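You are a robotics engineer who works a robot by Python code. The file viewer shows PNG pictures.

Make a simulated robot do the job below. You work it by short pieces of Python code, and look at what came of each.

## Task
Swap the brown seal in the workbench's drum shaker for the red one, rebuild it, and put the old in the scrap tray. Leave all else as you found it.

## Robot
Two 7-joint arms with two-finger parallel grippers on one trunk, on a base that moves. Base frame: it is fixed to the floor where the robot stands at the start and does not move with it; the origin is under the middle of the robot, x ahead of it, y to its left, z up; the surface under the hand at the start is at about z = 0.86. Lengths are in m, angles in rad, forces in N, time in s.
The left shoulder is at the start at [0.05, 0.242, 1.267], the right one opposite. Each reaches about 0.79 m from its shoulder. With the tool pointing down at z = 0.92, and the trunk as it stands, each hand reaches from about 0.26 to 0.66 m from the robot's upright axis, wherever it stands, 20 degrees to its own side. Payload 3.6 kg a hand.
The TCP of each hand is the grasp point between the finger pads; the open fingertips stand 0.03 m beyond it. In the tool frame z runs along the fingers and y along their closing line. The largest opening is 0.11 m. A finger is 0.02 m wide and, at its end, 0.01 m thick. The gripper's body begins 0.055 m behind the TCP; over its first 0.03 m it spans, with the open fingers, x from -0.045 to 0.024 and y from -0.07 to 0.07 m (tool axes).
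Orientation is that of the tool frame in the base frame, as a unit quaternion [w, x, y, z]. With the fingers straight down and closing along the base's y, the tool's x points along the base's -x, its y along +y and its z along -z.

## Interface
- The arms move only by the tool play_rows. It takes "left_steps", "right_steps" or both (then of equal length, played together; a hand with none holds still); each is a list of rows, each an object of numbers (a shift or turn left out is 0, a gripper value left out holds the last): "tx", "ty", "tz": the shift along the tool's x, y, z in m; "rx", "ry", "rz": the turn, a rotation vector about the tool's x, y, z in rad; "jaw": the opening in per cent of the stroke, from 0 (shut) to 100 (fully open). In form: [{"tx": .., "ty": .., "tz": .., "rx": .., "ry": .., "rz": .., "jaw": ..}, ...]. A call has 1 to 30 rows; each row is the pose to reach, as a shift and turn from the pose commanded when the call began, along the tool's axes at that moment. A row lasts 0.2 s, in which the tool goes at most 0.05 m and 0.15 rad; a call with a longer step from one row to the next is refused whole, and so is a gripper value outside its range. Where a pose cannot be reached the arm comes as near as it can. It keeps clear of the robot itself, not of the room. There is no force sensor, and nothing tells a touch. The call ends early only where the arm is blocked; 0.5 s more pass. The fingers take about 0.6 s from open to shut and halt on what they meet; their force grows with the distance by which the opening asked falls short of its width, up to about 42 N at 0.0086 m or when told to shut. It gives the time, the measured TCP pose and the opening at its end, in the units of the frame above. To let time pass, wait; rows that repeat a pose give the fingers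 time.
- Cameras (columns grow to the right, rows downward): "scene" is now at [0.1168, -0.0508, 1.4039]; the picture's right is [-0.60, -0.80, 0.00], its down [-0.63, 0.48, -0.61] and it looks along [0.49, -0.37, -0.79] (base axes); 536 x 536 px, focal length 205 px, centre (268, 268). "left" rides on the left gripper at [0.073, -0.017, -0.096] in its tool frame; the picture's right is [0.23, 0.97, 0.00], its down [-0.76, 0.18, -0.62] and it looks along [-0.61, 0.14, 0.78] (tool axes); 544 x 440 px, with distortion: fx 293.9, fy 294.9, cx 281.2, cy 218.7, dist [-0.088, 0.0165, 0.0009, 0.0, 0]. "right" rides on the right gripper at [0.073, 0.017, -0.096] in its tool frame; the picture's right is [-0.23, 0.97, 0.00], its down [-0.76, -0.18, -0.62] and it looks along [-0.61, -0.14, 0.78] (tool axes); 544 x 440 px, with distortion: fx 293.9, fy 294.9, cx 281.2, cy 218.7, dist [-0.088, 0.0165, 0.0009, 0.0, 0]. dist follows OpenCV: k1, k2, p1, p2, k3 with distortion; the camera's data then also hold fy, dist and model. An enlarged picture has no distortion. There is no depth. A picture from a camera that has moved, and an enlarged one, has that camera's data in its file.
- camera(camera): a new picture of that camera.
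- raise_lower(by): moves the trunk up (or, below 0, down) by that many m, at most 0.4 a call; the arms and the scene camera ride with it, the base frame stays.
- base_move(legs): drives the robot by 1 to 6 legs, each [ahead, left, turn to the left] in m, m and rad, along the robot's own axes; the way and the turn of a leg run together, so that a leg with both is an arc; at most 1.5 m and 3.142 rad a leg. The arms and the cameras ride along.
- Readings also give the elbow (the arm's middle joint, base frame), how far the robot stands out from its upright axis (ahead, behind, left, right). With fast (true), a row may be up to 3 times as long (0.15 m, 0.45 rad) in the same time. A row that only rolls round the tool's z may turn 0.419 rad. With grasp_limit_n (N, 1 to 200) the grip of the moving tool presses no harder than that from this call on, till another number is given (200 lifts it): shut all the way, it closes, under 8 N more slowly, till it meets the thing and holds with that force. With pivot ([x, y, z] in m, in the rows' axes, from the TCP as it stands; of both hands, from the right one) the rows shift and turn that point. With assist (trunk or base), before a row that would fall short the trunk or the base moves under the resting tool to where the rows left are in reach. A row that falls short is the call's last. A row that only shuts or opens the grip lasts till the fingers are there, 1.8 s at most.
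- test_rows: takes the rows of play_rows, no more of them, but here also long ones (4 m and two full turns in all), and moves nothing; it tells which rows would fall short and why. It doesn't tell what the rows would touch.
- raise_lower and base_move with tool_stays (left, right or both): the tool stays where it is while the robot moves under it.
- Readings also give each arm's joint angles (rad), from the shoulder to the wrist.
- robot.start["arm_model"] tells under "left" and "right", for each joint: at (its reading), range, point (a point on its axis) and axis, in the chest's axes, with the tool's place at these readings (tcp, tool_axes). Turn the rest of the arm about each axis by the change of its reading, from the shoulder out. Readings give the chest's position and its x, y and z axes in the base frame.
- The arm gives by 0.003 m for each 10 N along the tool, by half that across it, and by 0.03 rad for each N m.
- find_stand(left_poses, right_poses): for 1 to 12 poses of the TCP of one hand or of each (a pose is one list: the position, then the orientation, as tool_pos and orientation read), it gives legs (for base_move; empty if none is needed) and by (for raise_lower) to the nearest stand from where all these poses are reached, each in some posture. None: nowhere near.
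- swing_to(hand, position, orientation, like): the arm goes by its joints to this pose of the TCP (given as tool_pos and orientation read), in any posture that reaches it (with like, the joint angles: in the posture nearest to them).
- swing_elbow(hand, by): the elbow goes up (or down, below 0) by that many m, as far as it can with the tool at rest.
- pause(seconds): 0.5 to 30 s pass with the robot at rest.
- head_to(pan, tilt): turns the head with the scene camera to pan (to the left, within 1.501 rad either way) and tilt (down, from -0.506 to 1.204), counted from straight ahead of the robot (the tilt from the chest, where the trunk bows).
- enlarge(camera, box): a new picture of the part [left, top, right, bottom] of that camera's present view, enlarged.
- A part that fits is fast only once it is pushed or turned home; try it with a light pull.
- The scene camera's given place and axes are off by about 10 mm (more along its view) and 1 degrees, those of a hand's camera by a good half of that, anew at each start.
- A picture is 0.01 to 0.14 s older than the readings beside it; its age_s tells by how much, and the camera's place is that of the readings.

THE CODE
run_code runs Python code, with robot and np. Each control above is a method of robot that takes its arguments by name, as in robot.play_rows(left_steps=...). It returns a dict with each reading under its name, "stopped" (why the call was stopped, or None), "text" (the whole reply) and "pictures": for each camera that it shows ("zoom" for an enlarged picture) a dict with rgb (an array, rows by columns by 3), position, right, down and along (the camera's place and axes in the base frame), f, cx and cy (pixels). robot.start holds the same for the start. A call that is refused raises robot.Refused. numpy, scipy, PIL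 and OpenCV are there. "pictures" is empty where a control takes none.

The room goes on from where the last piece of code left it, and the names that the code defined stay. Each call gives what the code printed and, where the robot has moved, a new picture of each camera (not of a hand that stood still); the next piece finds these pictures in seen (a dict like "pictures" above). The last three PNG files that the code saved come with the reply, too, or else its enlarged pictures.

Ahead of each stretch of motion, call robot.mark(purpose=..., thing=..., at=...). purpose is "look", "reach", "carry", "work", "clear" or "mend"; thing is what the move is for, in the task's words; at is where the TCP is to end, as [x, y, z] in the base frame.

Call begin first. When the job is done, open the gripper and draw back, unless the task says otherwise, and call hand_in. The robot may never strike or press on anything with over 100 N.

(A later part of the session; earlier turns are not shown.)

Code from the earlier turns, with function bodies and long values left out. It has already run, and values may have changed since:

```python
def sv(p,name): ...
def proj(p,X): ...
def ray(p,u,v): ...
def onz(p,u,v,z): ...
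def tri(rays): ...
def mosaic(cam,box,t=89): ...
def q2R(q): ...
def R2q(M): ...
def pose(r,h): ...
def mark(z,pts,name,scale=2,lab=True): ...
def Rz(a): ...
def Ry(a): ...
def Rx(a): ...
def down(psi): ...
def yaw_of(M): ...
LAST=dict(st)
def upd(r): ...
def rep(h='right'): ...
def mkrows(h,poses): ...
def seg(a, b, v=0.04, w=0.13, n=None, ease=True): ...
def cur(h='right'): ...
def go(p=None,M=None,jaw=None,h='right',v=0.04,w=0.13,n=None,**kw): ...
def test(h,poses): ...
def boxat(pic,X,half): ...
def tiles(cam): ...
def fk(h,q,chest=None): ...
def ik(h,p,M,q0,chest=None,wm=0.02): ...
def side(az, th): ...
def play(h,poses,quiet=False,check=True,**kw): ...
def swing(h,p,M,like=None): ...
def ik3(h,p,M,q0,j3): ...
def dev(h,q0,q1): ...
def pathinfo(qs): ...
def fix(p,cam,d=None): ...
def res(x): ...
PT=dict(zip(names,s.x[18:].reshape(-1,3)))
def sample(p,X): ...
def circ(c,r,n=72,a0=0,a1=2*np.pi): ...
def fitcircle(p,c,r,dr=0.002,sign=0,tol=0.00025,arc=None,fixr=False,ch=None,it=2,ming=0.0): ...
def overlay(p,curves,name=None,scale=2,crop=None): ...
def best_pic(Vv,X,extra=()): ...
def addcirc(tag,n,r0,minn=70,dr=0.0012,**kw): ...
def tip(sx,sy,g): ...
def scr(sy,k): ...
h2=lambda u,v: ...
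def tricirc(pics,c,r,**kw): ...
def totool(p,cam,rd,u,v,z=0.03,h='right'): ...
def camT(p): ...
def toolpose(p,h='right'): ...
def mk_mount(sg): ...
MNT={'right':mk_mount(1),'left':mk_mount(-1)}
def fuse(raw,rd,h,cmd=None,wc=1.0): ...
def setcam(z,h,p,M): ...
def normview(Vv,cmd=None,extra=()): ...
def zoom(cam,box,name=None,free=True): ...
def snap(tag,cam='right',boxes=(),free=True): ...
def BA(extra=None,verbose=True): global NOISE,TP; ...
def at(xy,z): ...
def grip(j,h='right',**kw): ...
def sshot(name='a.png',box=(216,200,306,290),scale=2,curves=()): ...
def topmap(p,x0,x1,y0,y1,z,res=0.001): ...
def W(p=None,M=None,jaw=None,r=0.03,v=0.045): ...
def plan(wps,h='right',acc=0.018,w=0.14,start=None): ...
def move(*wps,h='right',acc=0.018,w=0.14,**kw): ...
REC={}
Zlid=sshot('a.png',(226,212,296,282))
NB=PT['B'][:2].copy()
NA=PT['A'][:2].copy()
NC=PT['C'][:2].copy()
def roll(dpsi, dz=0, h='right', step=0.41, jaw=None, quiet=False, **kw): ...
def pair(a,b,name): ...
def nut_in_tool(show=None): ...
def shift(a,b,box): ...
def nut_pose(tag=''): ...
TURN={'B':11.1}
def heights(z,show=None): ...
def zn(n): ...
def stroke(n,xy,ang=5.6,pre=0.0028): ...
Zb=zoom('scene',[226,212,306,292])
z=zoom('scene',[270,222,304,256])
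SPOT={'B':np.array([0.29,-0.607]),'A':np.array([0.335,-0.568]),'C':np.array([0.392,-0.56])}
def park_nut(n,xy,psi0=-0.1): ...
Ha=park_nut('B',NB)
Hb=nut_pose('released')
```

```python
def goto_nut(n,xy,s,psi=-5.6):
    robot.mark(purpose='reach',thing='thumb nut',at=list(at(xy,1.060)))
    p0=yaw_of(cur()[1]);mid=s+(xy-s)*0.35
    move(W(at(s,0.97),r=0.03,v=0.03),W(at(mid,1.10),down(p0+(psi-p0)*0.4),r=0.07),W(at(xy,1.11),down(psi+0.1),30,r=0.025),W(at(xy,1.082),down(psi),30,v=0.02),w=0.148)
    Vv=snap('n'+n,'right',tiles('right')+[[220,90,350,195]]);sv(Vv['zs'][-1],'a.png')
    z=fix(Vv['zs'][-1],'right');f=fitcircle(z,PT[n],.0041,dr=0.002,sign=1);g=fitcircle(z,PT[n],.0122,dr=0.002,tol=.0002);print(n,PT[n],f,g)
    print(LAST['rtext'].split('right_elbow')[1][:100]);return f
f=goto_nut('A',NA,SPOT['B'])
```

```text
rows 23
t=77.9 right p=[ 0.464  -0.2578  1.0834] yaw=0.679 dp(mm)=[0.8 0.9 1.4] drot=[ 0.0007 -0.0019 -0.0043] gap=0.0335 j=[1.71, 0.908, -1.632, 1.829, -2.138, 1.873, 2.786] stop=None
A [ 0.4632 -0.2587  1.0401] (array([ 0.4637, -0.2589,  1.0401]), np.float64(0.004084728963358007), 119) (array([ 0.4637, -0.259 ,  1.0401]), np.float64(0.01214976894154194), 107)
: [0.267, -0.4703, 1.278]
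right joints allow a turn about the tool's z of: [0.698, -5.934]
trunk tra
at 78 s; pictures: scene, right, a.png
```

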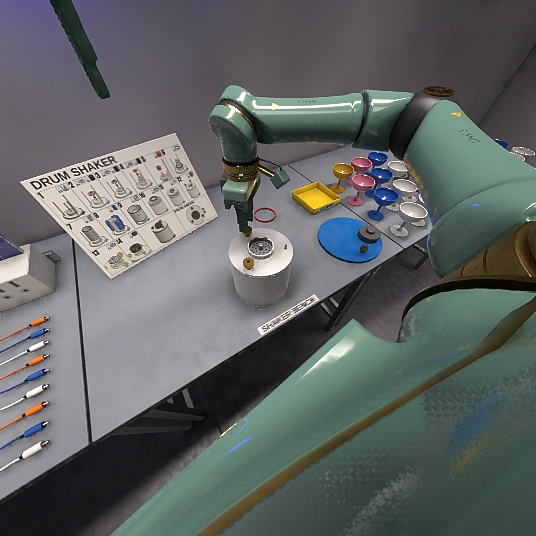

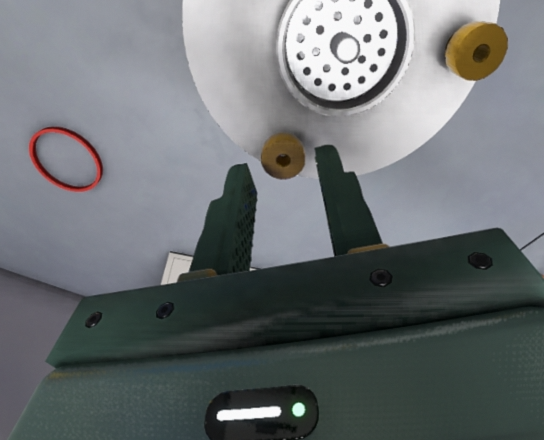

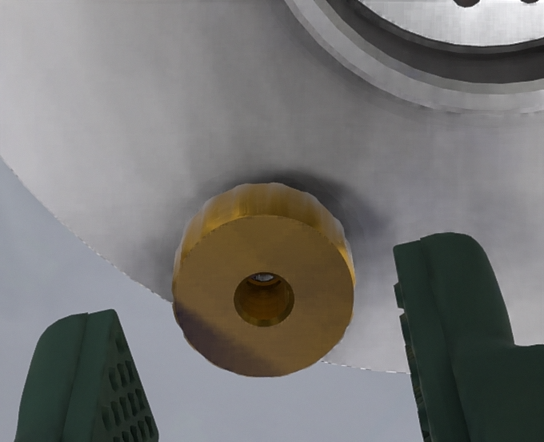

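```python
def unscrew(n,xy,ang=5.5):
    TURN[n]=0
    go(at(xy,1.0598),jaw=28,v=0.012,quiet=True);grip(0,quiet=True)
    robot.mark(purpose='work',thing='thumb nut',at=list(at(xy,1.067)))
    roll(ang,dz=0.0012);TURN[n]+=ang
    for k in range(4):
        lag=stroke(n,xy,ang,pre=0.0028 if k==3 else 0.0005)
    return lag
NA=np.array([0.4635,-0.2588])
lag=unscrew('A',NA)
z=zoom('scene',[230,207,264,241]);overlay(fix(z,'scene'),[circ(PT['A']+[0,0,zn('A')-1.0598],.0123),circ(at(PT['A'],1.018),.007)],'a.png');nut_pose();
```

```text
t=82.9 right p=[ 0.4632 -0.2586  1.0612] yaw=-0.098 dp(mm)=[-0.3  0.2  0.2] drot=[-0.0001 -0.002   0.002 ] gap=0.023 j=[2.023, 0.833, -2.121, 1.829, -1.826, 1.485, -2.573] stop=None
t=91.0 right p=[ 0.4632 -0.2601  1.0622] yaw=-0.102 dp(mm)=[-0.3 -1.3  0.1] drot=[ 0.002  -0.0001 -0.002 ] gap=0.0239 j=[2.035, 0.827, -2.135, 1.826, -1.812, 1.477, -2.573] stop=None
turned 11.0 lag 0.1
t=99.8 right p=[ 0.4648 -0.2598  1.0634] yaw=-0.096 dp(mm)=[ 1.3 -1.   0.5] drot=[-0.0023 -0.0059  0.004 ] gap=0.0231 j=[2.028, 0.829, -2.126, 1.824, -1.82, 1.484, -2.58] stop=None
turned 16.5 lag 0.5
t=107.9 right p=[ 0.4633 -0.2589  1.0632] yaw=-0.098 dp(mm)=[-0.2 -0.1 -0.6] drot=[-0.002   0.0001  0.002 ] gap=0.0236 j=[2.026, 0.827, -2.129, 1.822, -1.817, 1.48, -2.576] stop=None
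turned 22.0 lag -0.6
t=116.2 right p=[ 0.4631 -0.2594  1.0671] yaw=-0.096 dp(mm)=[-0.4 -0.6  0.1] drot=[-0.0002 -0.004   0.004 ] gap=0.0233 j=[2.016, 0.84, -2.103, 1.829, -1.836, 1.501, -2.583] stop=None
turned 27.5 lag 0.1
 nut top in tool: at z=19.8 [ 0.17 -0.12 19.8 ] r 12.18 98 -> by size [-0.9  -0.35 21.56]
at 116 s; pictures: scene, right, a.png
```

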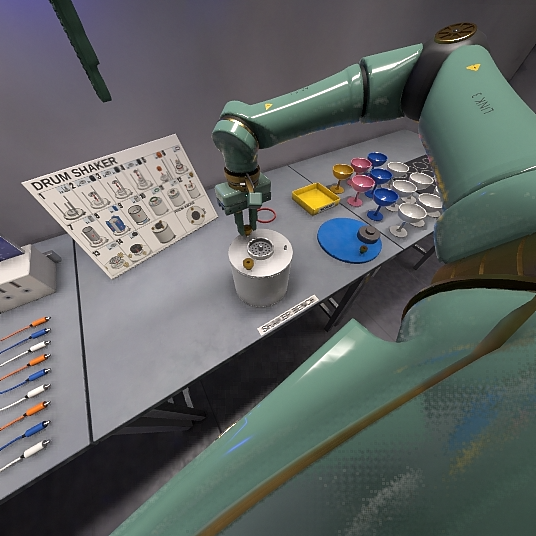

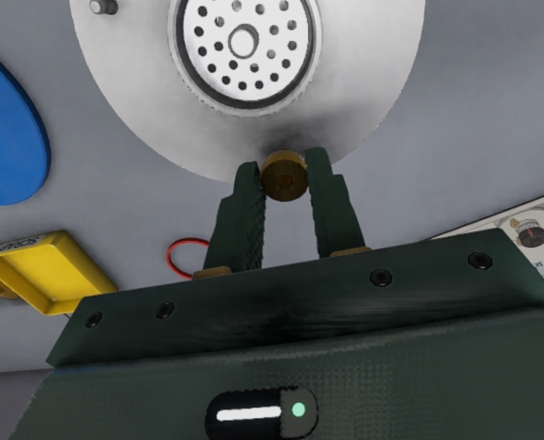

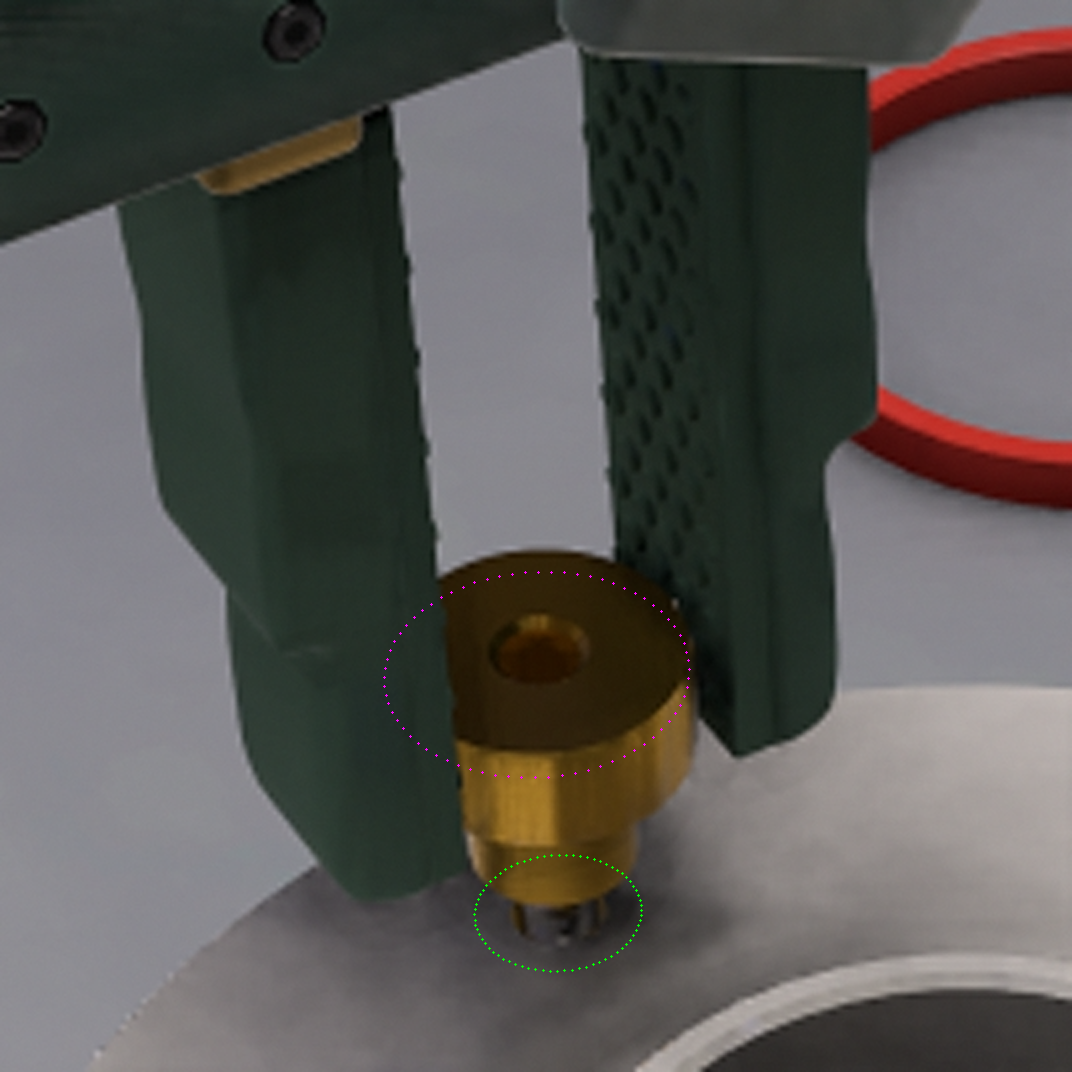

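```python
def park_nut(n,xy,psi0=-0.1,zf=0.9128):
    s=SPOT[n]
    robot.mark(purpose='carry',thing='thumb nut',at=list(at(s,zf)))
    mid=xy+(s-xy)*0.6
    move(W(at(xy,1.10),v=0.015,r=0.012),W(at(mid,1.10),down(psi0-1.5),r=0.08),W(at(s,0.96),down(psi0-2.7),r=0.03),W(at(s,zf+0.008),v=0.02,r=0),W(at(s,zf),v=0.005),w=0.148)
    REC[n]=dict(dst=cur()[:2]);return nut_pose('held')
Ha=park_nut('A',NA)
robot.mark(purpose='clear',thing='thumb nut',at=list(at(SPOT['A'],0.96)))
grip(31);Hb=nut_pose('released');pair(Ha,Hb,'b.png')
f=goto_nut('C',NC,SPOT['A'],psi=-5.3)
```

```text
rows 25
t=121.4 right p=[ 0.3344 -0.5689  0.9127] yaw=-2.796 dp(mm)=[-0.6 -0.9 -0.1] drot=[-0.0016 -0.0023  0.0042] gap=0.0232 j=[1.831, 1.52, -2.314, 1.578, -1.89, 1.178, -0.613] stop=None
held nut top in tool: at z=19.8 [ 0.24 -0.09 19.8 ] r 12.13 103 -> by size [-1.13 -0.38 22.07]
t=122.0 right p=[ 0.337  -0.5698  0.9119] yaw=-2.796 dp(mm)=[ 2.  -1.8 -0.9] drot=[-0.0036 -0.0027  0.0042] gap=0.0343 j=[1.829, 1.52, -2.314, 1.58, -1.89, 1.175, -0.609] stop=None
released nut top in tool: at z=19.8 [-0.49 -0.19 19.8 ] r 12.23 107 -> by size [-1.26 -0.35 21.04]
rows 21
t=126.6 right p=[ 0.3723 -0.1996  1.0815] yaw=0.983 dp(mm)=[-0.7  0.5 -0.5] drot=[-0.0019  0.0035 -0.0004] gap=0.0333 j=[1.709, 0.902, -1.634, 2.192, -2.14, 1.861, 2.857] stop=None
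C [ 0.373  -0.2001  1.0402] (array([ 0.3734, -0.2005,  1.0402]), np.float64(0.004117730834096544), 113) (array([ 0.3733, -0.2005,  1.0402]), np.float64(0.012107115799577479), 93)
: [0.2656, -0.4695, 1.2829]
right joints allow a turn about the tool's z of: [0.698, -5.934]
trunk t
at 127 s; pictures: scene, right, b.png, a.png
```

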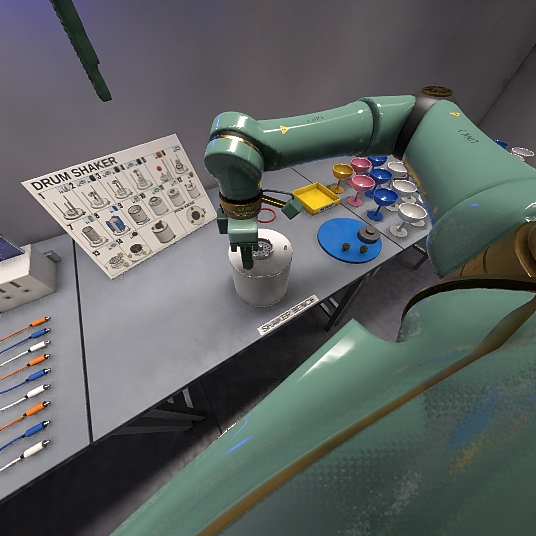

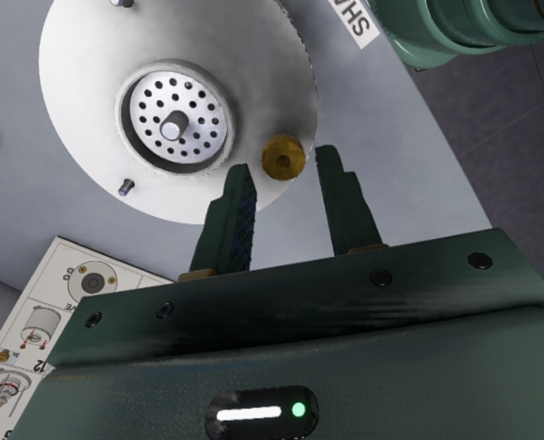

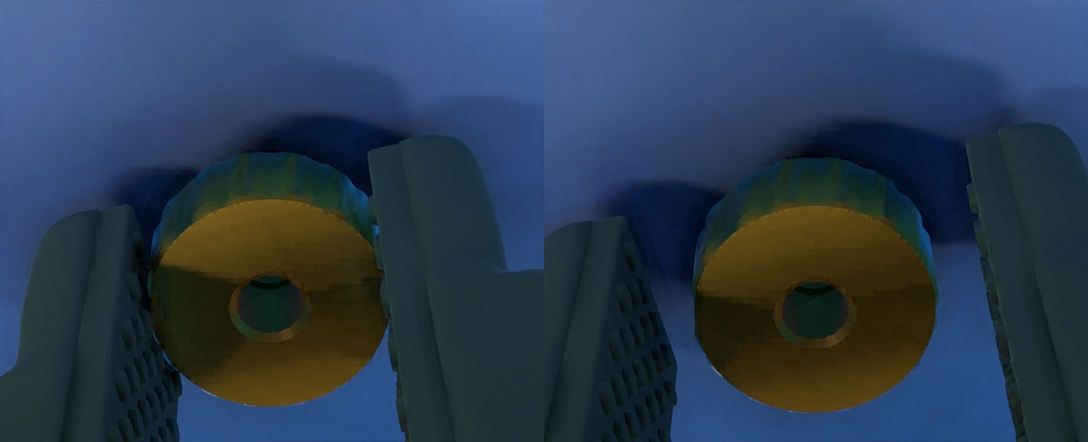

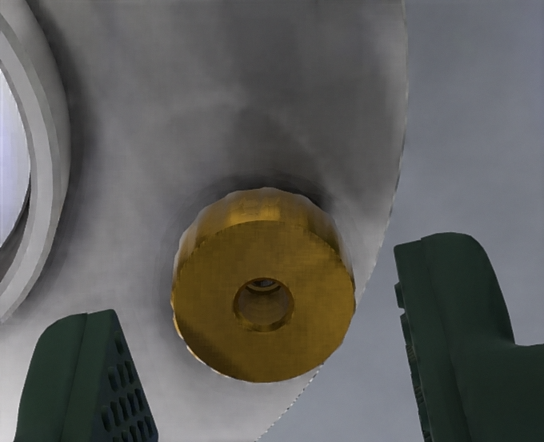

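```python
NC=np.array([0.3732,-0.2003])
lag=unscrew('C',NC)
z=zoom('scene',[232,240,266,274]);overlay(fix(z,'scene'),[circ(PT['C']+[0,0,zn('C')-1.0598],.0123),circ(at(PT['C'],1.018),.007)],'a.png');nut_pose();
```

```text
t=131.7 right p=[ 0.3728 -0.2009  1.0611] yaw=0.206 dp(mm)=[-0.4 -0.6  0.1] drot=[0.0018 0.0022 0.0063] gap=0.0237 j=[2.128, 0.78, -2.211, 2.19, -1.833, 1.354, -2.454] stop=None
t=140.4 right p=[ 0.3739 -0.2008  1.0619] yaw=0.202 dp(mm)=[ 0.7 -0.5 -0.2] drot=[-0.002  -0.0002  0.0023] gap=0.0232 j=[2.14, 0.775, -2.218, 2.194, -1.827, 1.351, -2.445] stop=None
turned 11.0 lag -0.2
t=148.6 right p=[ 0.3728 -0.2008  1.0636] yaw=0.200 dp(mm)=[-0.4 -0.5  0.7] drot=[0.0018 0.0022 0.0003] gap=0.0237 j=[2.142, 0.778, -2.211, 2.192, -1.824, 1.36, -2.45] stop=None
turned 16.5 lag 0.7
t=157.0 right p=[ 0.374  -0.1996  1.0652] yaw=0.204 dp(mm)=[0.8 0.7 1.4] drot=[ 0.0002 -0.002   0.0043] gap=0.0236 j=[2.138, 0.78, -2.21, 2.192, -1.826, 1.356, -2.454] stop=None
turned 22.0 lag 1.4
t=165.2 right p=[ 0.3738 -0.2005  1.068 ] yaw=0.204 dp(mm)=[ 0.6 -0.2  1. ] drot=[0.0058 0.0026 0.0043] gap=0.0238 j=[2.145, 0.78, -2.211, 2.189, -1.812, 1.358, -2.463] stop=None
turned 27.5 lag 1.0
 nut top in tool: at z=19.8 [-0.28  0.01 19.8 ] r 12.06 85 -> by size [-2.11 -0.37 22.8 ]
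at 165 s; pictures: scene, right, a.png
```

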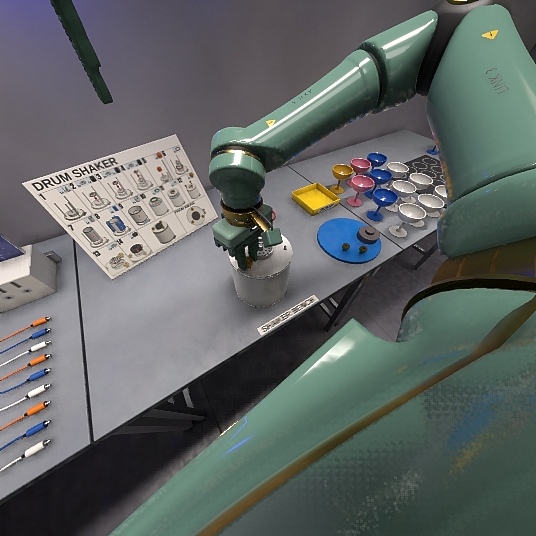

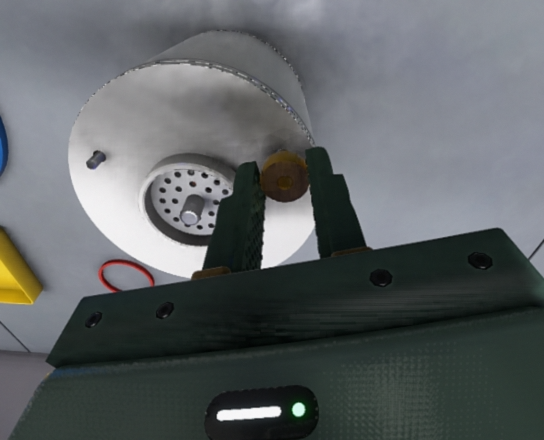

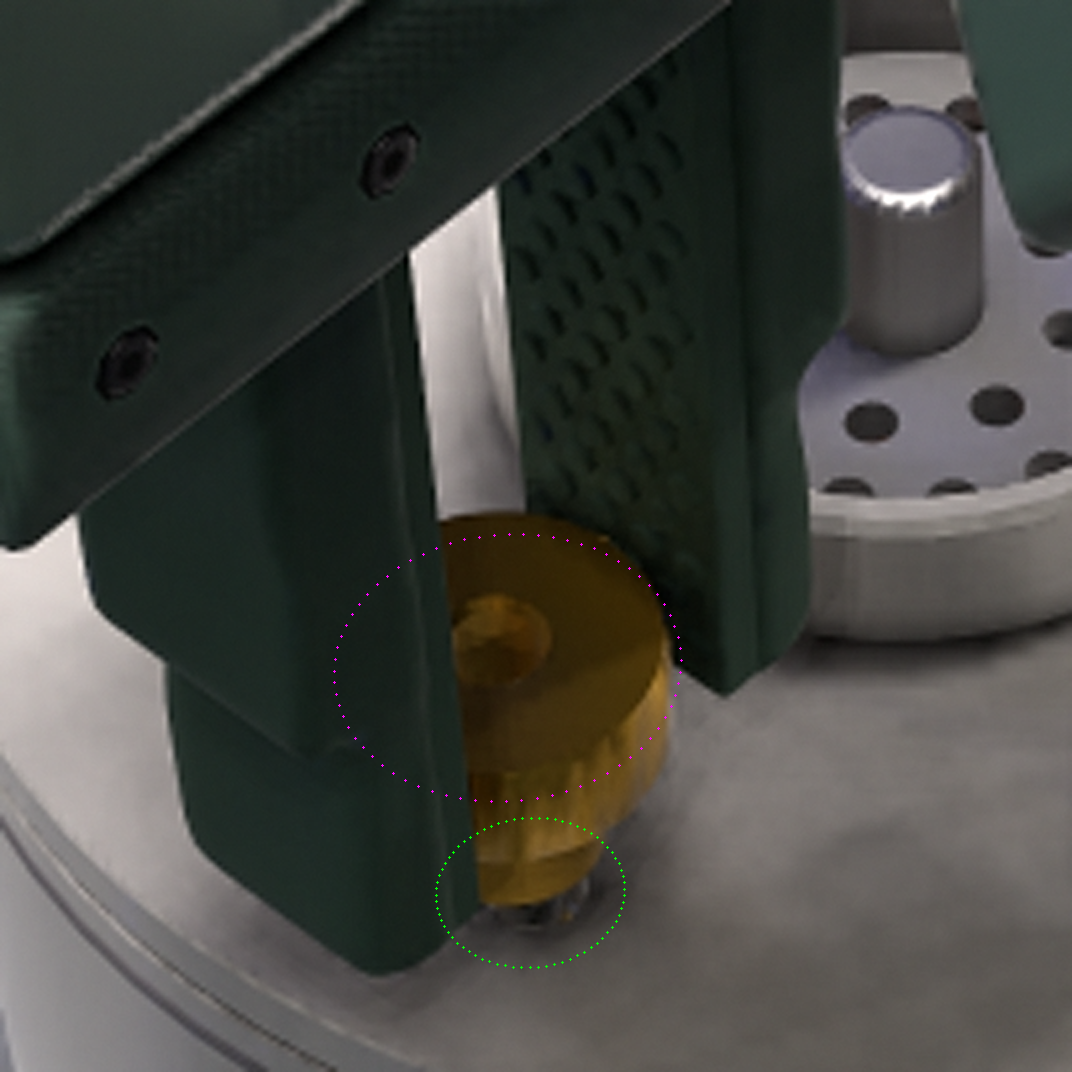

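```python
Ha=park_nut('C',NC,psi0=0.2,zf=0.9138)
robot.mark(purpose='clear',thing='thumb nut',at=list(at(SPOT['C'],0.96)))
grip(31);Hb=nut_pose('released')
Zs_=sshot('b.png',(226,212,296,282));snap('s7','scene',[[226,212,296,282]])
CEN=(NA+NB+NC)/3;print(CEN)
robot.mark(purpose='reach',thing='lid of the drum shaker',at=list(at(CEN,1.0505)))
s=SPOT['C']
move(W(at(s,0.97),r=0.03,v=0.03),W(at(s+(CEN-s)*.35,1.10),down(-2.8),55,r=0.07),W(at(CEN,1.115),down(-3.2),70,r=0.025),W(at(CEN,1.085),v=0.02))
Vv=snap('r7','right',tiles('right')+[[140,0,420,227]]);overlay(fix(Vv['zs'][-1],'right'),[circ(at(CEN,1.032),.033),circ(at(CEN,1.018),.0803)]+[circ(at(x,1.018),.0032,12) for x in(NA,NB,NC)],'a.png');
```

```text
rows 25
t=170.5 right p=[ 0.3923 -0.5601  0.9133] yaw=-2.501 dp(mm)=[ 0.3 -0.1 -0.5] drot=[ 0.0032  0.0032 -0.0006] gap=0.0238 j=[1.682, 1.335, -2.175, 1.403, -1.775, 1.182, -0.935] stop=None
held nut top in tool: at z=19.8 [-0.26 -0.08 19.8 ] r 12.09 102 -> by size [-1.9  -0.42 22.48]
t=171.1 right p=[ 0.3927 -0.5601  0.9138] yaw=-2.501 dp(mm)=[ 0.7 -0.1  0. ] drot=[ 0.0032  0.0032 -0.0006] gap=0.0338 j=[1.682, 1.333, -2.173, 1.401, -1.775, 1.183, -0.937] stop=None
released nut top in tool: at z=19.8 [ 0.11 -0.08 19.8 ] r 12.01 111 -> by size [-2.03 -0.53 23.33]
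[ 0.4014 -0.2556]
rows 13
t=174.1 right p=[ 0.4018 -0.2555  1.0861] yaw=3.082 dp(mm)=[0.4 0.1 1.1] drot=[ 0.0041  0.0039 -0.0016] gap=0.0767 j=[1.864, 1.012, -1.803, 2.086, -2.044, 1.77, 0.567] stop=None
at 174 s; pictures: scene, right, b.png, a.png
```

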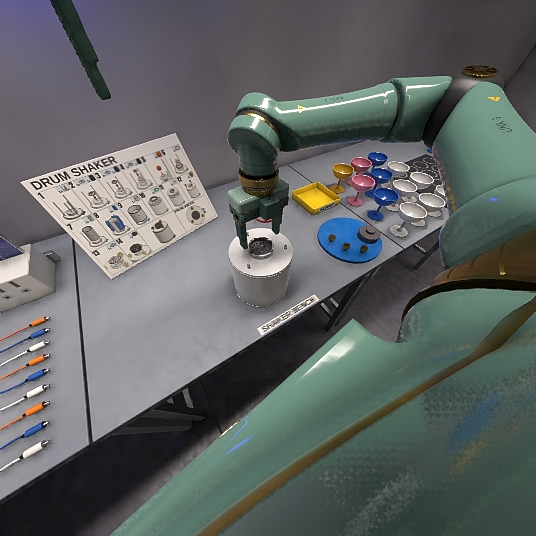

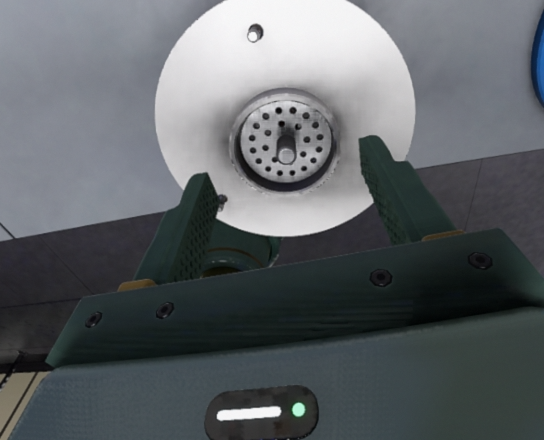

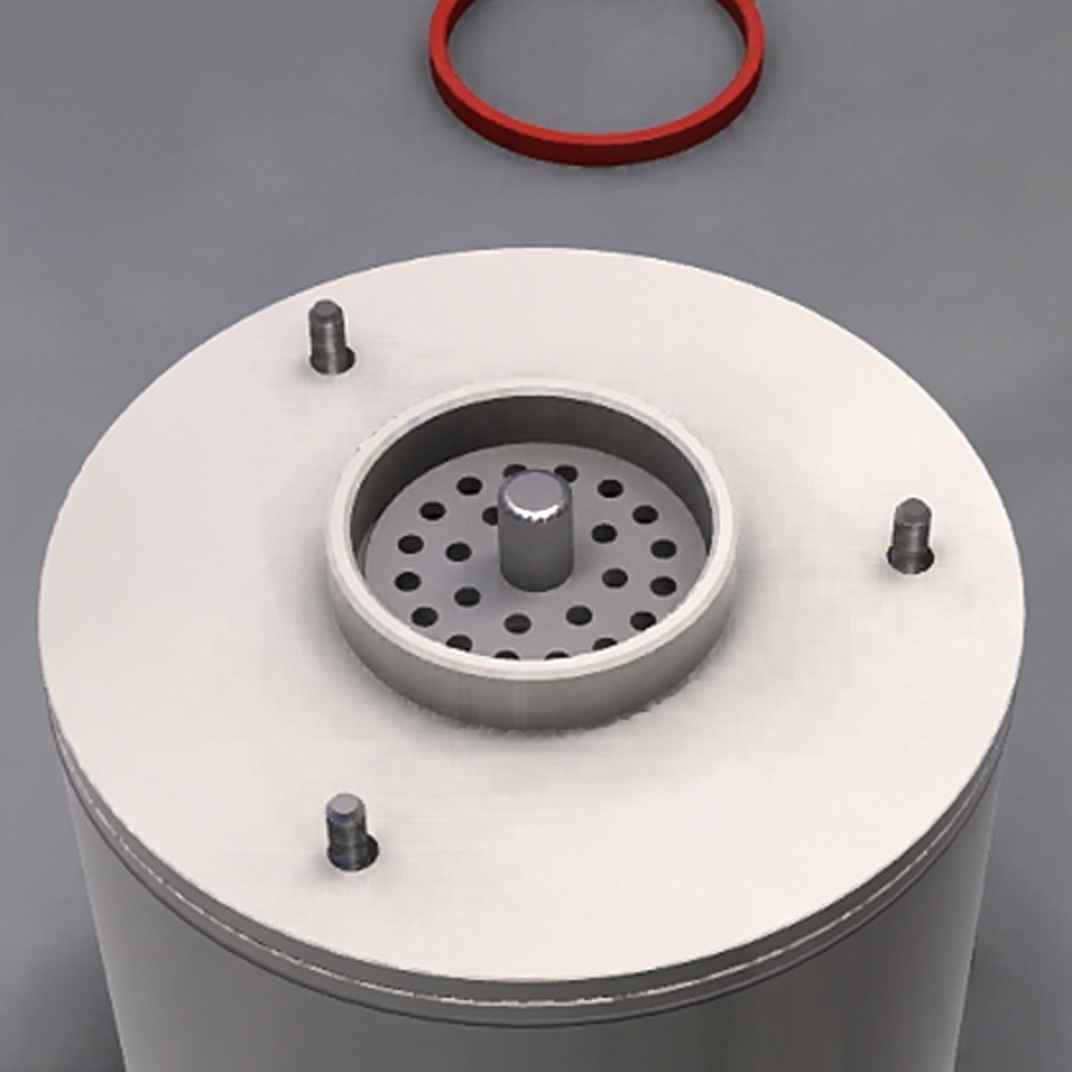

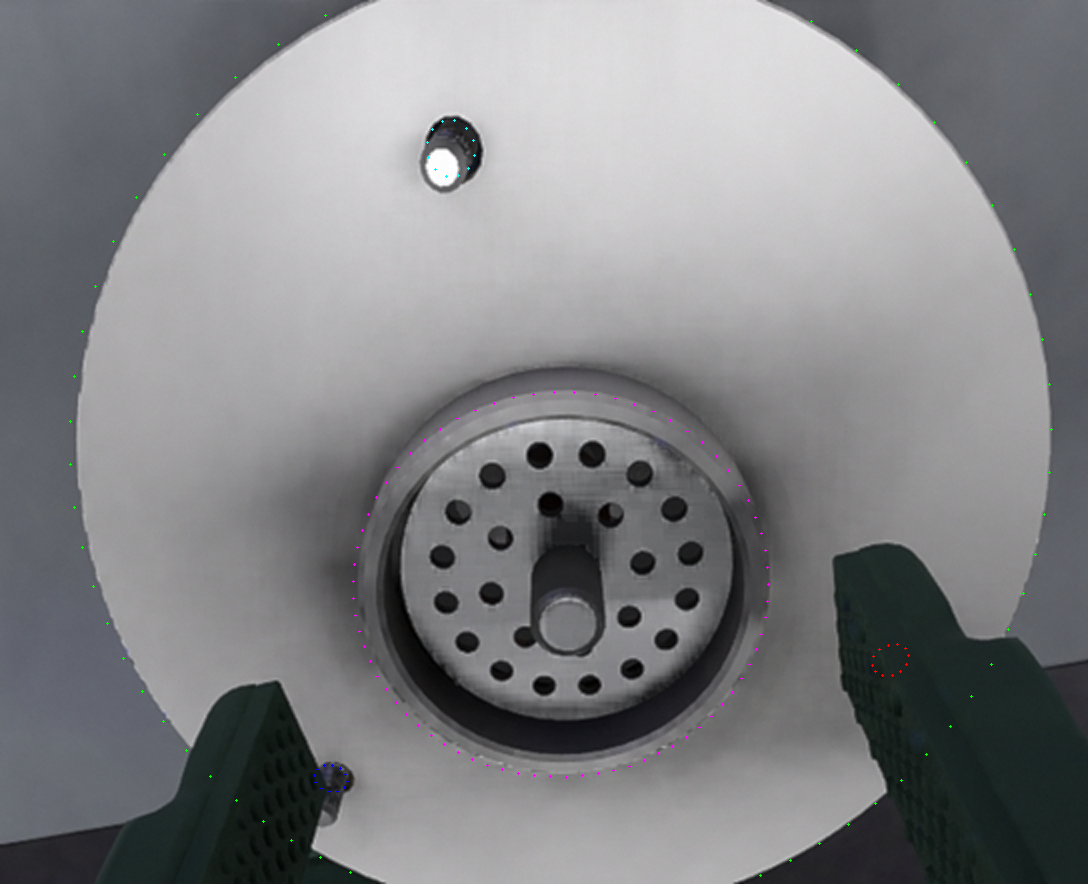

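```python
zf=fix(Vv['zs'][-1],'right');zs=fix(Zs_,'scene')
print(fitcircle(zf,at(CEN,1.018),.080,dr=0.002));print(fitcircle(zf,at(CEN,1.032),.0295,dr=0.0015));print(fitcircle(zf,at(NA,1.018),.0035,dr=0.001,sign=1))
tricirc([zf,zs],at(CEN,1.018),.080,dr=0.002);tricirc([zf,zs],at(CEN,1.032),.0295,dr=0.0015)
print('rodA',tri([ray(zf,*h2(442,167)),ray(zs,*h2(325,308))]))
LID=np.array([0.4016,-0.2558])
go(at(LID,1.0502),jaw=66,v=0.015);grip(0,grasp_limit_n=40)
Hl0=zoom('right',[130,0,430,243]);REC['lid']=dict(src=cur()[:2],pic=Hl0,holeA=zoom('right',[215,5,305,78]))
robot.mark(purpose='carry',thing='lid of the drum shaker',at=[0.385,0.125,0.90])
move(W(at(LID,1.066),v=0.006,r=0),W(at(LID,1.10),v=0.015))
Hl1=zoom('right',[130,0,430,243]);pair(Hl0,Hl1,'a.png');Zq=sshot('b.png',(216,200,306,290))
```

```text
(array([ 0.4014, -0.2561,  1.018 ]), np.float64(0.0796477880580846), 73)
(array([ 0.4018, -0.2562,  1.032 ]), np.float64(0.028694080877874367), 109)
(array([ 0.4632, -0.2592,  1.018 ]), np.float64(0.0038213676363682194), 98)
[ 0.4015 -0.2559  1.0179] r [79.68 80.04] n [73, 120] e [0.2 0.2]
[ 0.4015 -0.2559  1.0312] r [28.84 28.99] n [109, 112] e [0.2 0.2]
rodA (array([ 0.463 , -0.2582,  1.0307]), [np.float64(0.00023277188827843846), np.float64(0.00023277188827841772)])
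t=175.6 right p=[ 0.4029 -0.2558  1.0505] yaw=3.082 dp(mm)=[1.3 0.  0.3] drot=[ 0.0021  0.0019 -0.0016] gap=0.0729 j=[1.782, 1.011, -1.822, 2.086, -2.094, 1.695, 0.611] stop=None
t=176.5 right p=[ 0.4028 -0.2556  1.0506] yaw=3.082 dp(mm)=[1.2 0.2 0.4] drot=[ 0.0021  0.0019 -0.0016] gap=0.0652 j=[1.782, 1.009, -1.822, 2.086, -2.096, 1.695, 0.611] stop=None
rows 6
t=178.3 right p=[ 0.4023 -0.2565  1.1006] yaw=3.082 dp(mm)=[ 0.7 -0.7  0.6] drot=[ 0.0021  0.0019 -0.0016] gap=0.0652 j=[1.892, 1.014, -1.798, 2.089, -2.032, 1.798, 0.553] stop=None
at 178 s; pictures: scene, right, a.png, b.png
```

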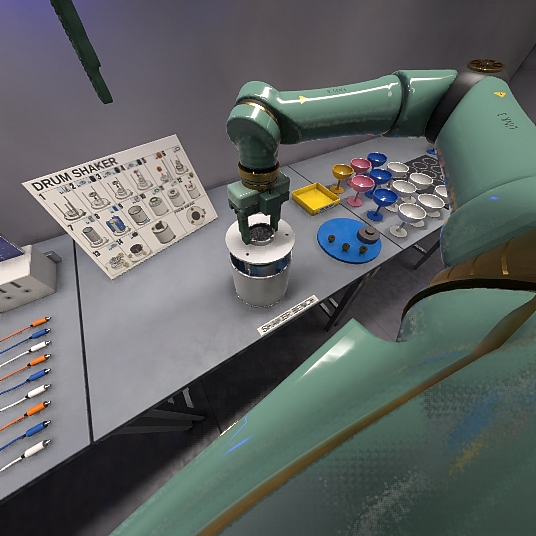

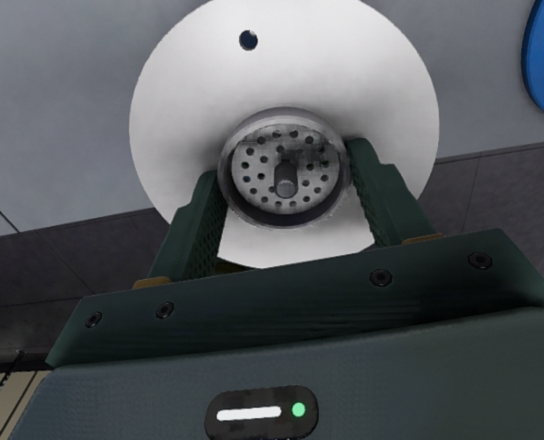

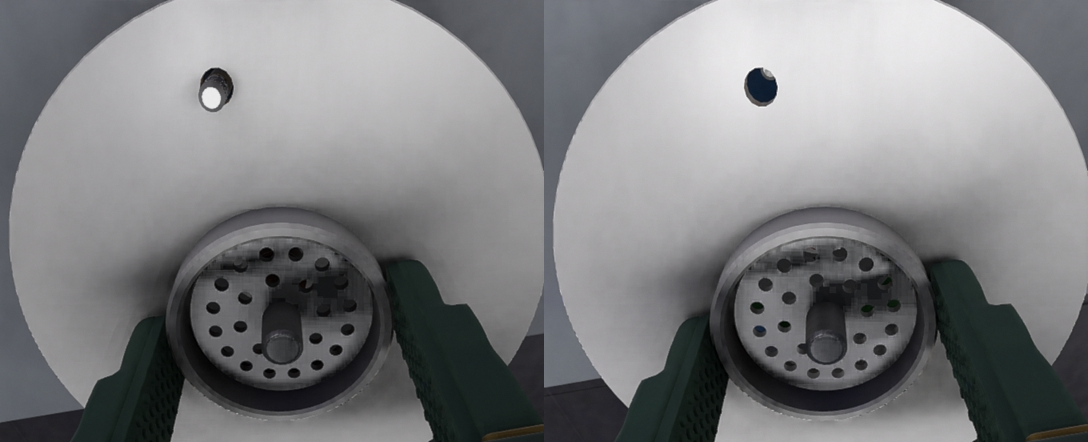

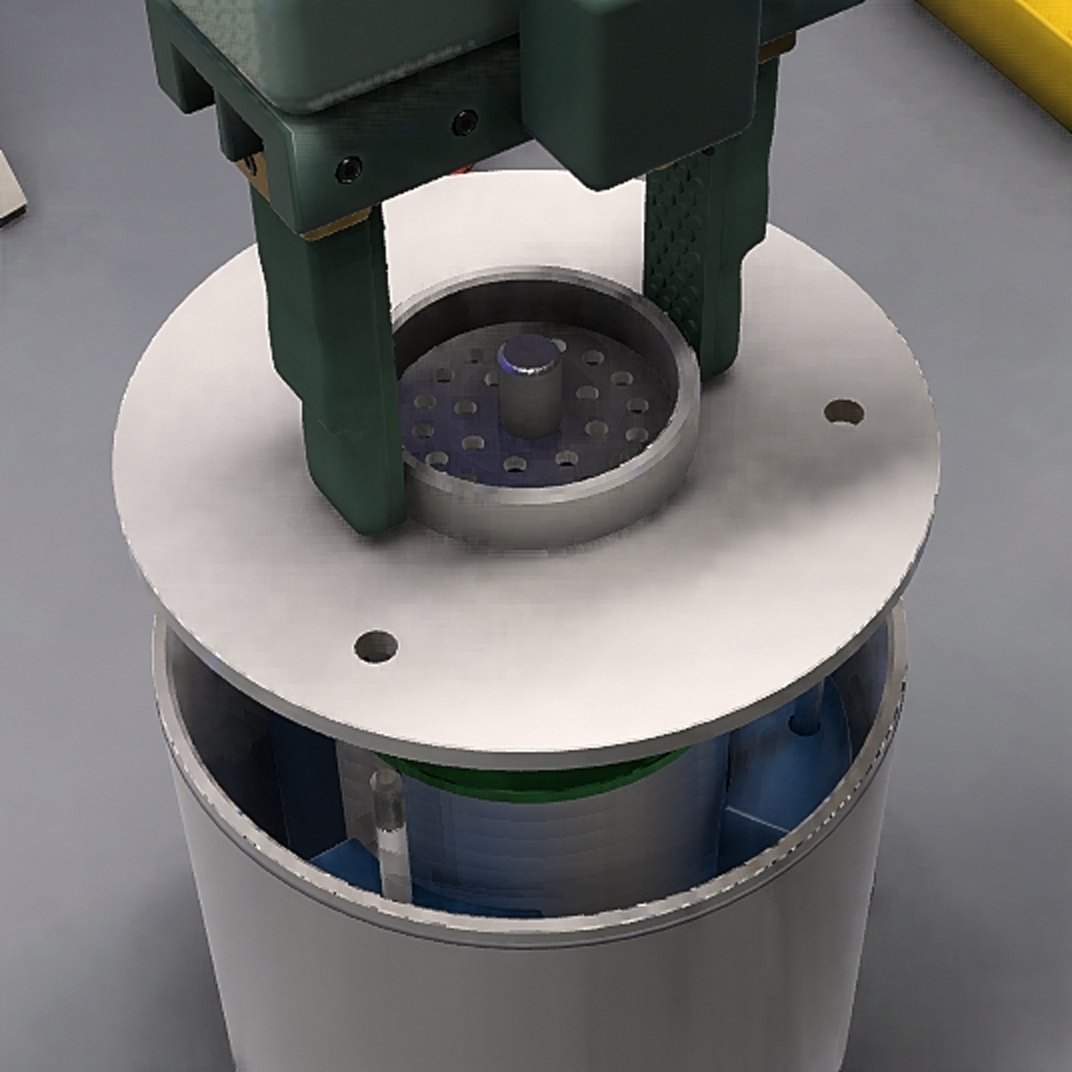

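```python
qL=np.array(LAST['left_joint angles'])
def lookpose(C,T,off=np.deg2rad(18),h='left'):
    d=np.array(T)-np.array(C);az=np.arctan2(d[1],d[0]);el=np.arctan2(-d[2],np.hypot(d[0],d[1]))
    M=side(az,el-off);return np.array(C)-M@MNT[h][0],M
for C in([0.50,0.38,1.24],[0.55,0.36,1.24],[0.55,0.40,1.28]):
    p,M=lookpose(C,[.40,-.255,1.0]);q,e,mg,pts=ik('left',p,M,qL+[0,0.8,0,0.5,0,0,1])
    print(C,p.round(3),q.round(2),e,mg.min().round(2),pts[3].round(2),pts[5].round(2))
    ps=plan([W(p,M)],'left');print(len(ps));test('left',ps[:30])
```

```text
[0.5, 0.38, 1.24] [0.469 0.291 1.163] [ 0.95  0.97 -0.77  1.26 -1.1   1.96 -2.15] 6.5303059496241035e-06 0.85 [0.21 0.49 1.16] [0.5  0.48 1.17]
16
every row is in reach
[0.55, 0.36, 1.24] [0.512 0.274 1.162] [ 1.22  0.8  -1.04  0.93 -1.18  2.18 -2.36] 1.659980154028807e-05 0.64 [0.27 0.45 1.19] [0.56 0.46 1.17]
16
every row is in reach
[0.55, 0.4, 1.28] [0.513 0.316 1.2  ] [ 1.36  0.84 -1.16  0.83 -1.22  2.35 -2.46] 2.9757074882474072e-05 0.51 [0.27 0.46 1.22] [0.56 0.5  1.21]
16
every row is in reach
at 178 s; pictures: scene
```

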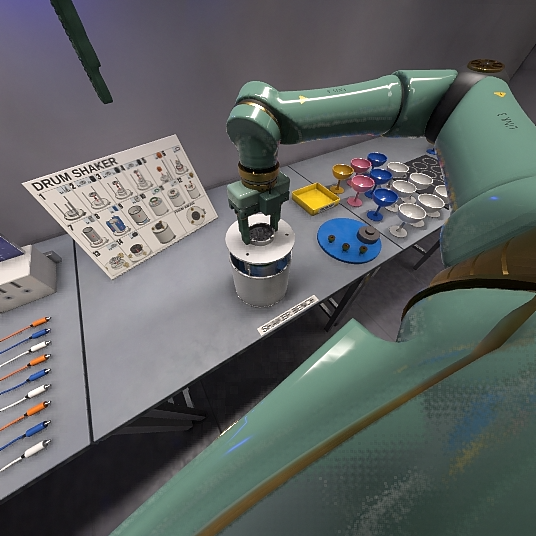

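```python
pL,ML=lookpose([0.55,0.36,1.24],[.40,-.255,1.0])
robot.mark(purpose='clear',thing='idle left hand, out of the way of the parts',at=list(pL))
move(W(pL,ML),h='left')
snap('l1','left',tiles('left'))
d=np.array([0.40,0.12]);robot.mark(purpose='carry',thing='lid of the drum shaker',at=list(at(d,0.895)))
move(W([0.40,-0.08,1.10],down(-3.0),r=0.06),W(at(d,0.98),down(-2.7),r=0.04),W(at(d,0.91),v=0.02,r=0),W(at(d,0.902),v=0.005))
Zq=sshot('a.png',(216,205,306,295));snap('s8','scene',[[216,205,306,295]])
z=zoom('left',[230,60,330,141],'b.png')
```

```text
rows 16
t=182.7 left p=[0.5106 0.2742 1.1637] yaw=1.331 dp(mm)=[-1.  -0.1  1.2] drot=[ 0.001  -0.0014 -0.0004] gap=0.1097 j=[1.466, 0.855, -1.587, 0.948, -0.805, 2.101, -2.498] stop=None
rows 16
t=186.2 right p=[0.4008 0.1208 0.9028] yaw=-2.704 dp(mm)=[0.8 0.8 0.8] drot=[ 0.0035  0.0028 -0.004 ] gap=0.0652 j=[1.395, -0.223, -1.878, 1.152, -2.133, 1.475, 0.572] stop=None
at 186 s; pictures: scene, right, left, a.png, b.png
```

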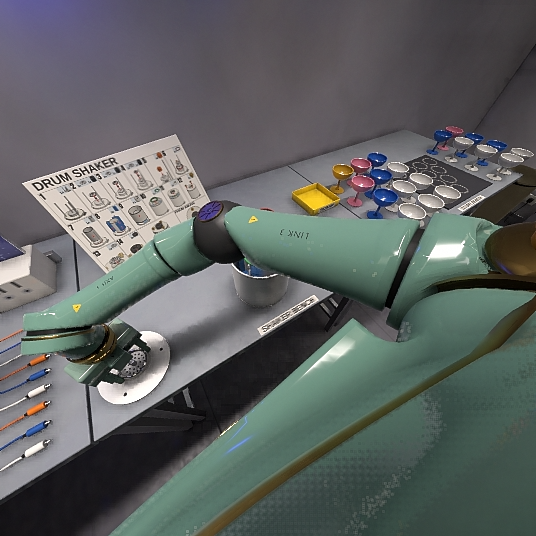

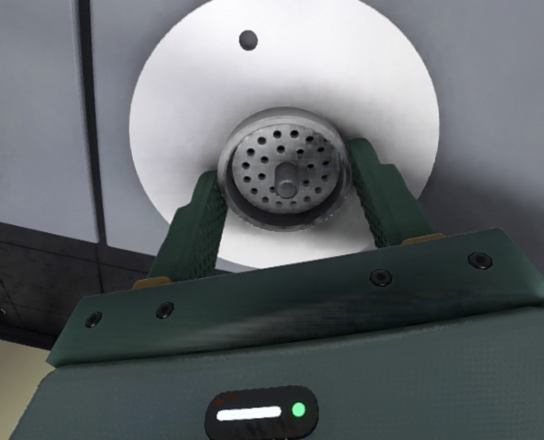

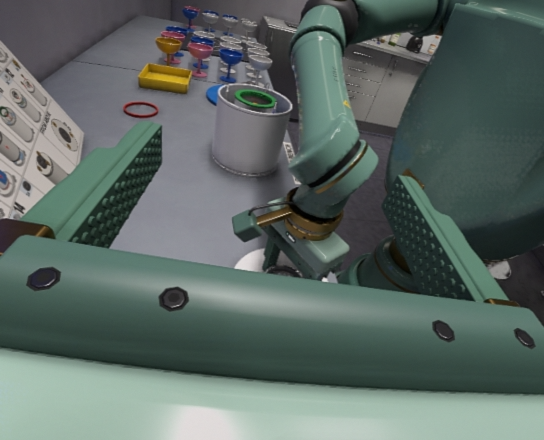

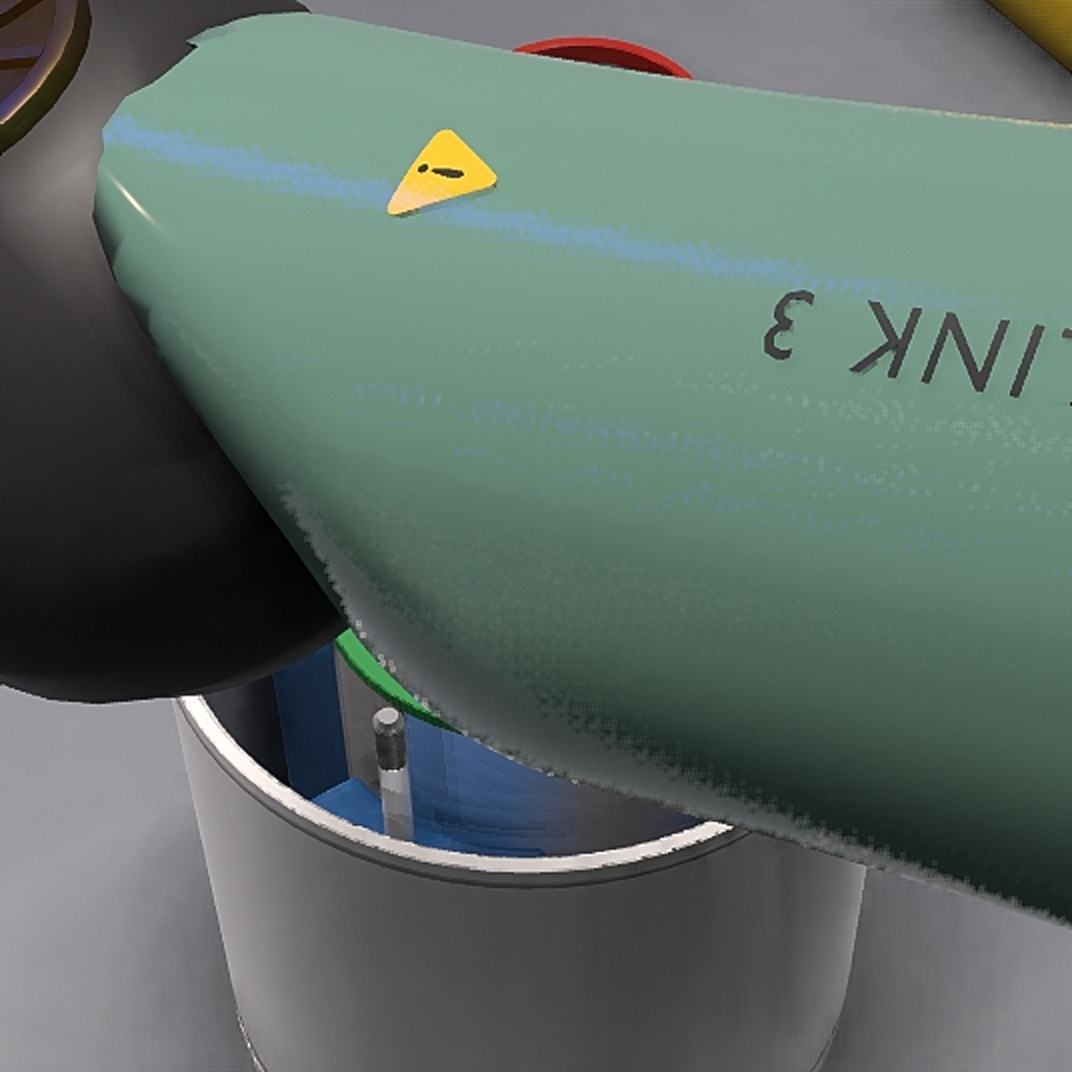

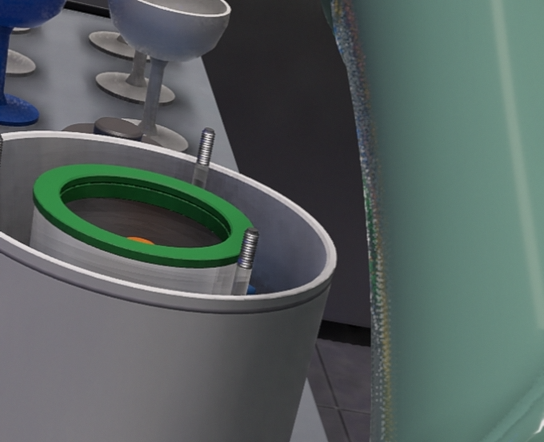

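```python
go(at(d,0.895),v=0.004)
Ha=zoom('right',[130,0,430,243])
z=zoom('left',[205,65,305,146],'b.png');Zl2=zoom('left',[195,70,335,184],'c.png')
```

```text
t=187.1 right p=[0.4007 0.1207 0.8983] yaw=-2.704 dp(mm)=[0.7 0.7 3.3] drot=[ 0.0015  0.0024 -0.004 ] gap=0.0652 j=[1.384, -0.229, -1.883, 1.136, -2.135, 1.468, 0.569] stop=None
at 187 s; pictures: scene, right, b.png, c.png
```

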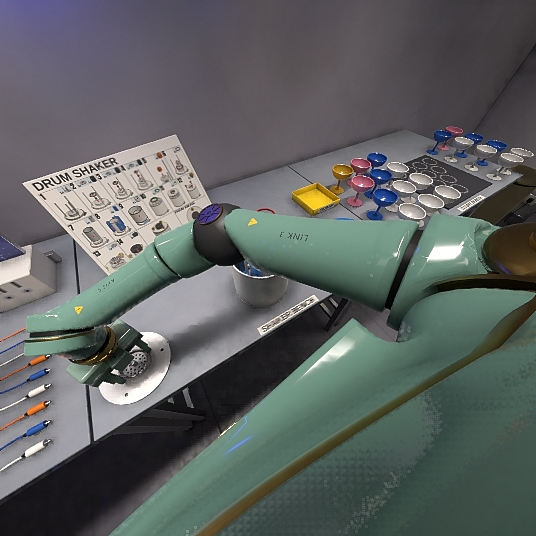

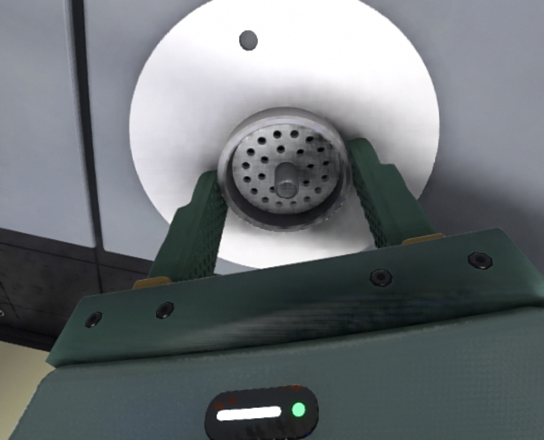

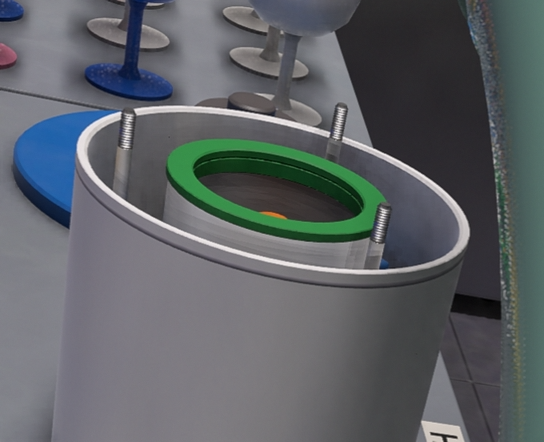

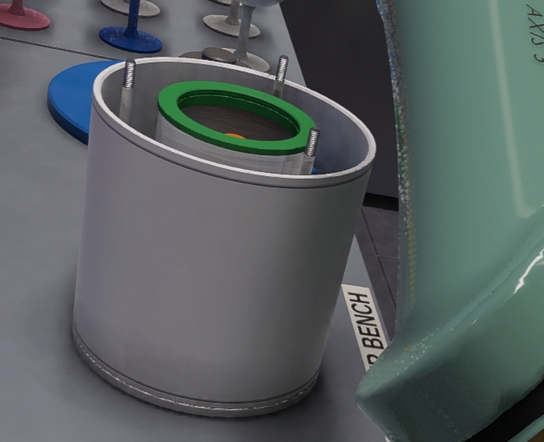

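```python
robot.mark(purpose='clear',thing='lid of the drum shaker',at=list(at(d,0.96)))
a=cur();play('right',[(at(d,0.897),a[1],0),(at(d,0.897),a[1],70),(at(d,0.897),a[1],70)],check=False)
REC['lid']['dst']=cur()[:2];Hb=zoom('right',[130,0,430,243]);REC['lid']['pic_dst']=Hb
print(shift(REC['lid']['pic'],Hb,(200,260,360,390)),shift(Ha,Hb,(180,50,250,120)))
azD=np.deg2rad(-63);uD=np.array([np.cos(azD),np.sin(azD)]);GD=CEN+0.078*uD;psiD=np.arctan2(-uD[0],uD[1]);print(GD,psiD)
robot.mark(purpose='reach',thing='outer drum',at=list(at(GD,0.995)))
move(W(at(d,0.98),r=0.04,v=0.03),W([0.41,-0.06,1.11],jaw=50,r=0.08),W(at(GD,1.11),down(psiD),18,r=0.02),W(at(GD,1.085),v=0.02))
Vv=snap('r9','right',tiles('right')+[[10,0,330,259]]);overlay(fix(Vv['zs'][-1],'right'),[circ(at(CEN,1.0135),.080),circ(at(CEN,1.0135),.076),circ(at(CEN,1.0135),.045)]+[circ(at(x,1.0307),.0025,12) for x in(NA,NB,NC)],'a.png')
Zq=sshot('b.png',(216,205,306,295));snap('s9','scene',[[216,205,306,295]]);
```

```text
t=188.0 right p=[0.3996 0.1204 0.8976] yaw=-2.704 dp(mm)=[-0.4  0.4  0.6] drot=[ 0.0015  0.0024 -0.004 ] gap=0.0771 j=[1.384, -0.225, -1.885, 1.143, -2.136, 1.466, 0.572] stop=None
[-0.1   0.46  0.61] [-1.65 -1.18  0.99]
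[ 0.4368 -0.3251] -2.670353755551324
rows 17
t=192.0 right p=[ 0.4385 -0.3249  1.0843] yaw=-2.673 dp(mm)=[ 1.7  0.2 -0.7] drot=[ 0.003   0.0048 -0.0031] gap=0.0197 j=[1.943, 1.087, -1.932, 1.897, -1.998, 1.723, -0.215] stop=None
at 192 s; pictures: scene, right, a.png, b.png
```

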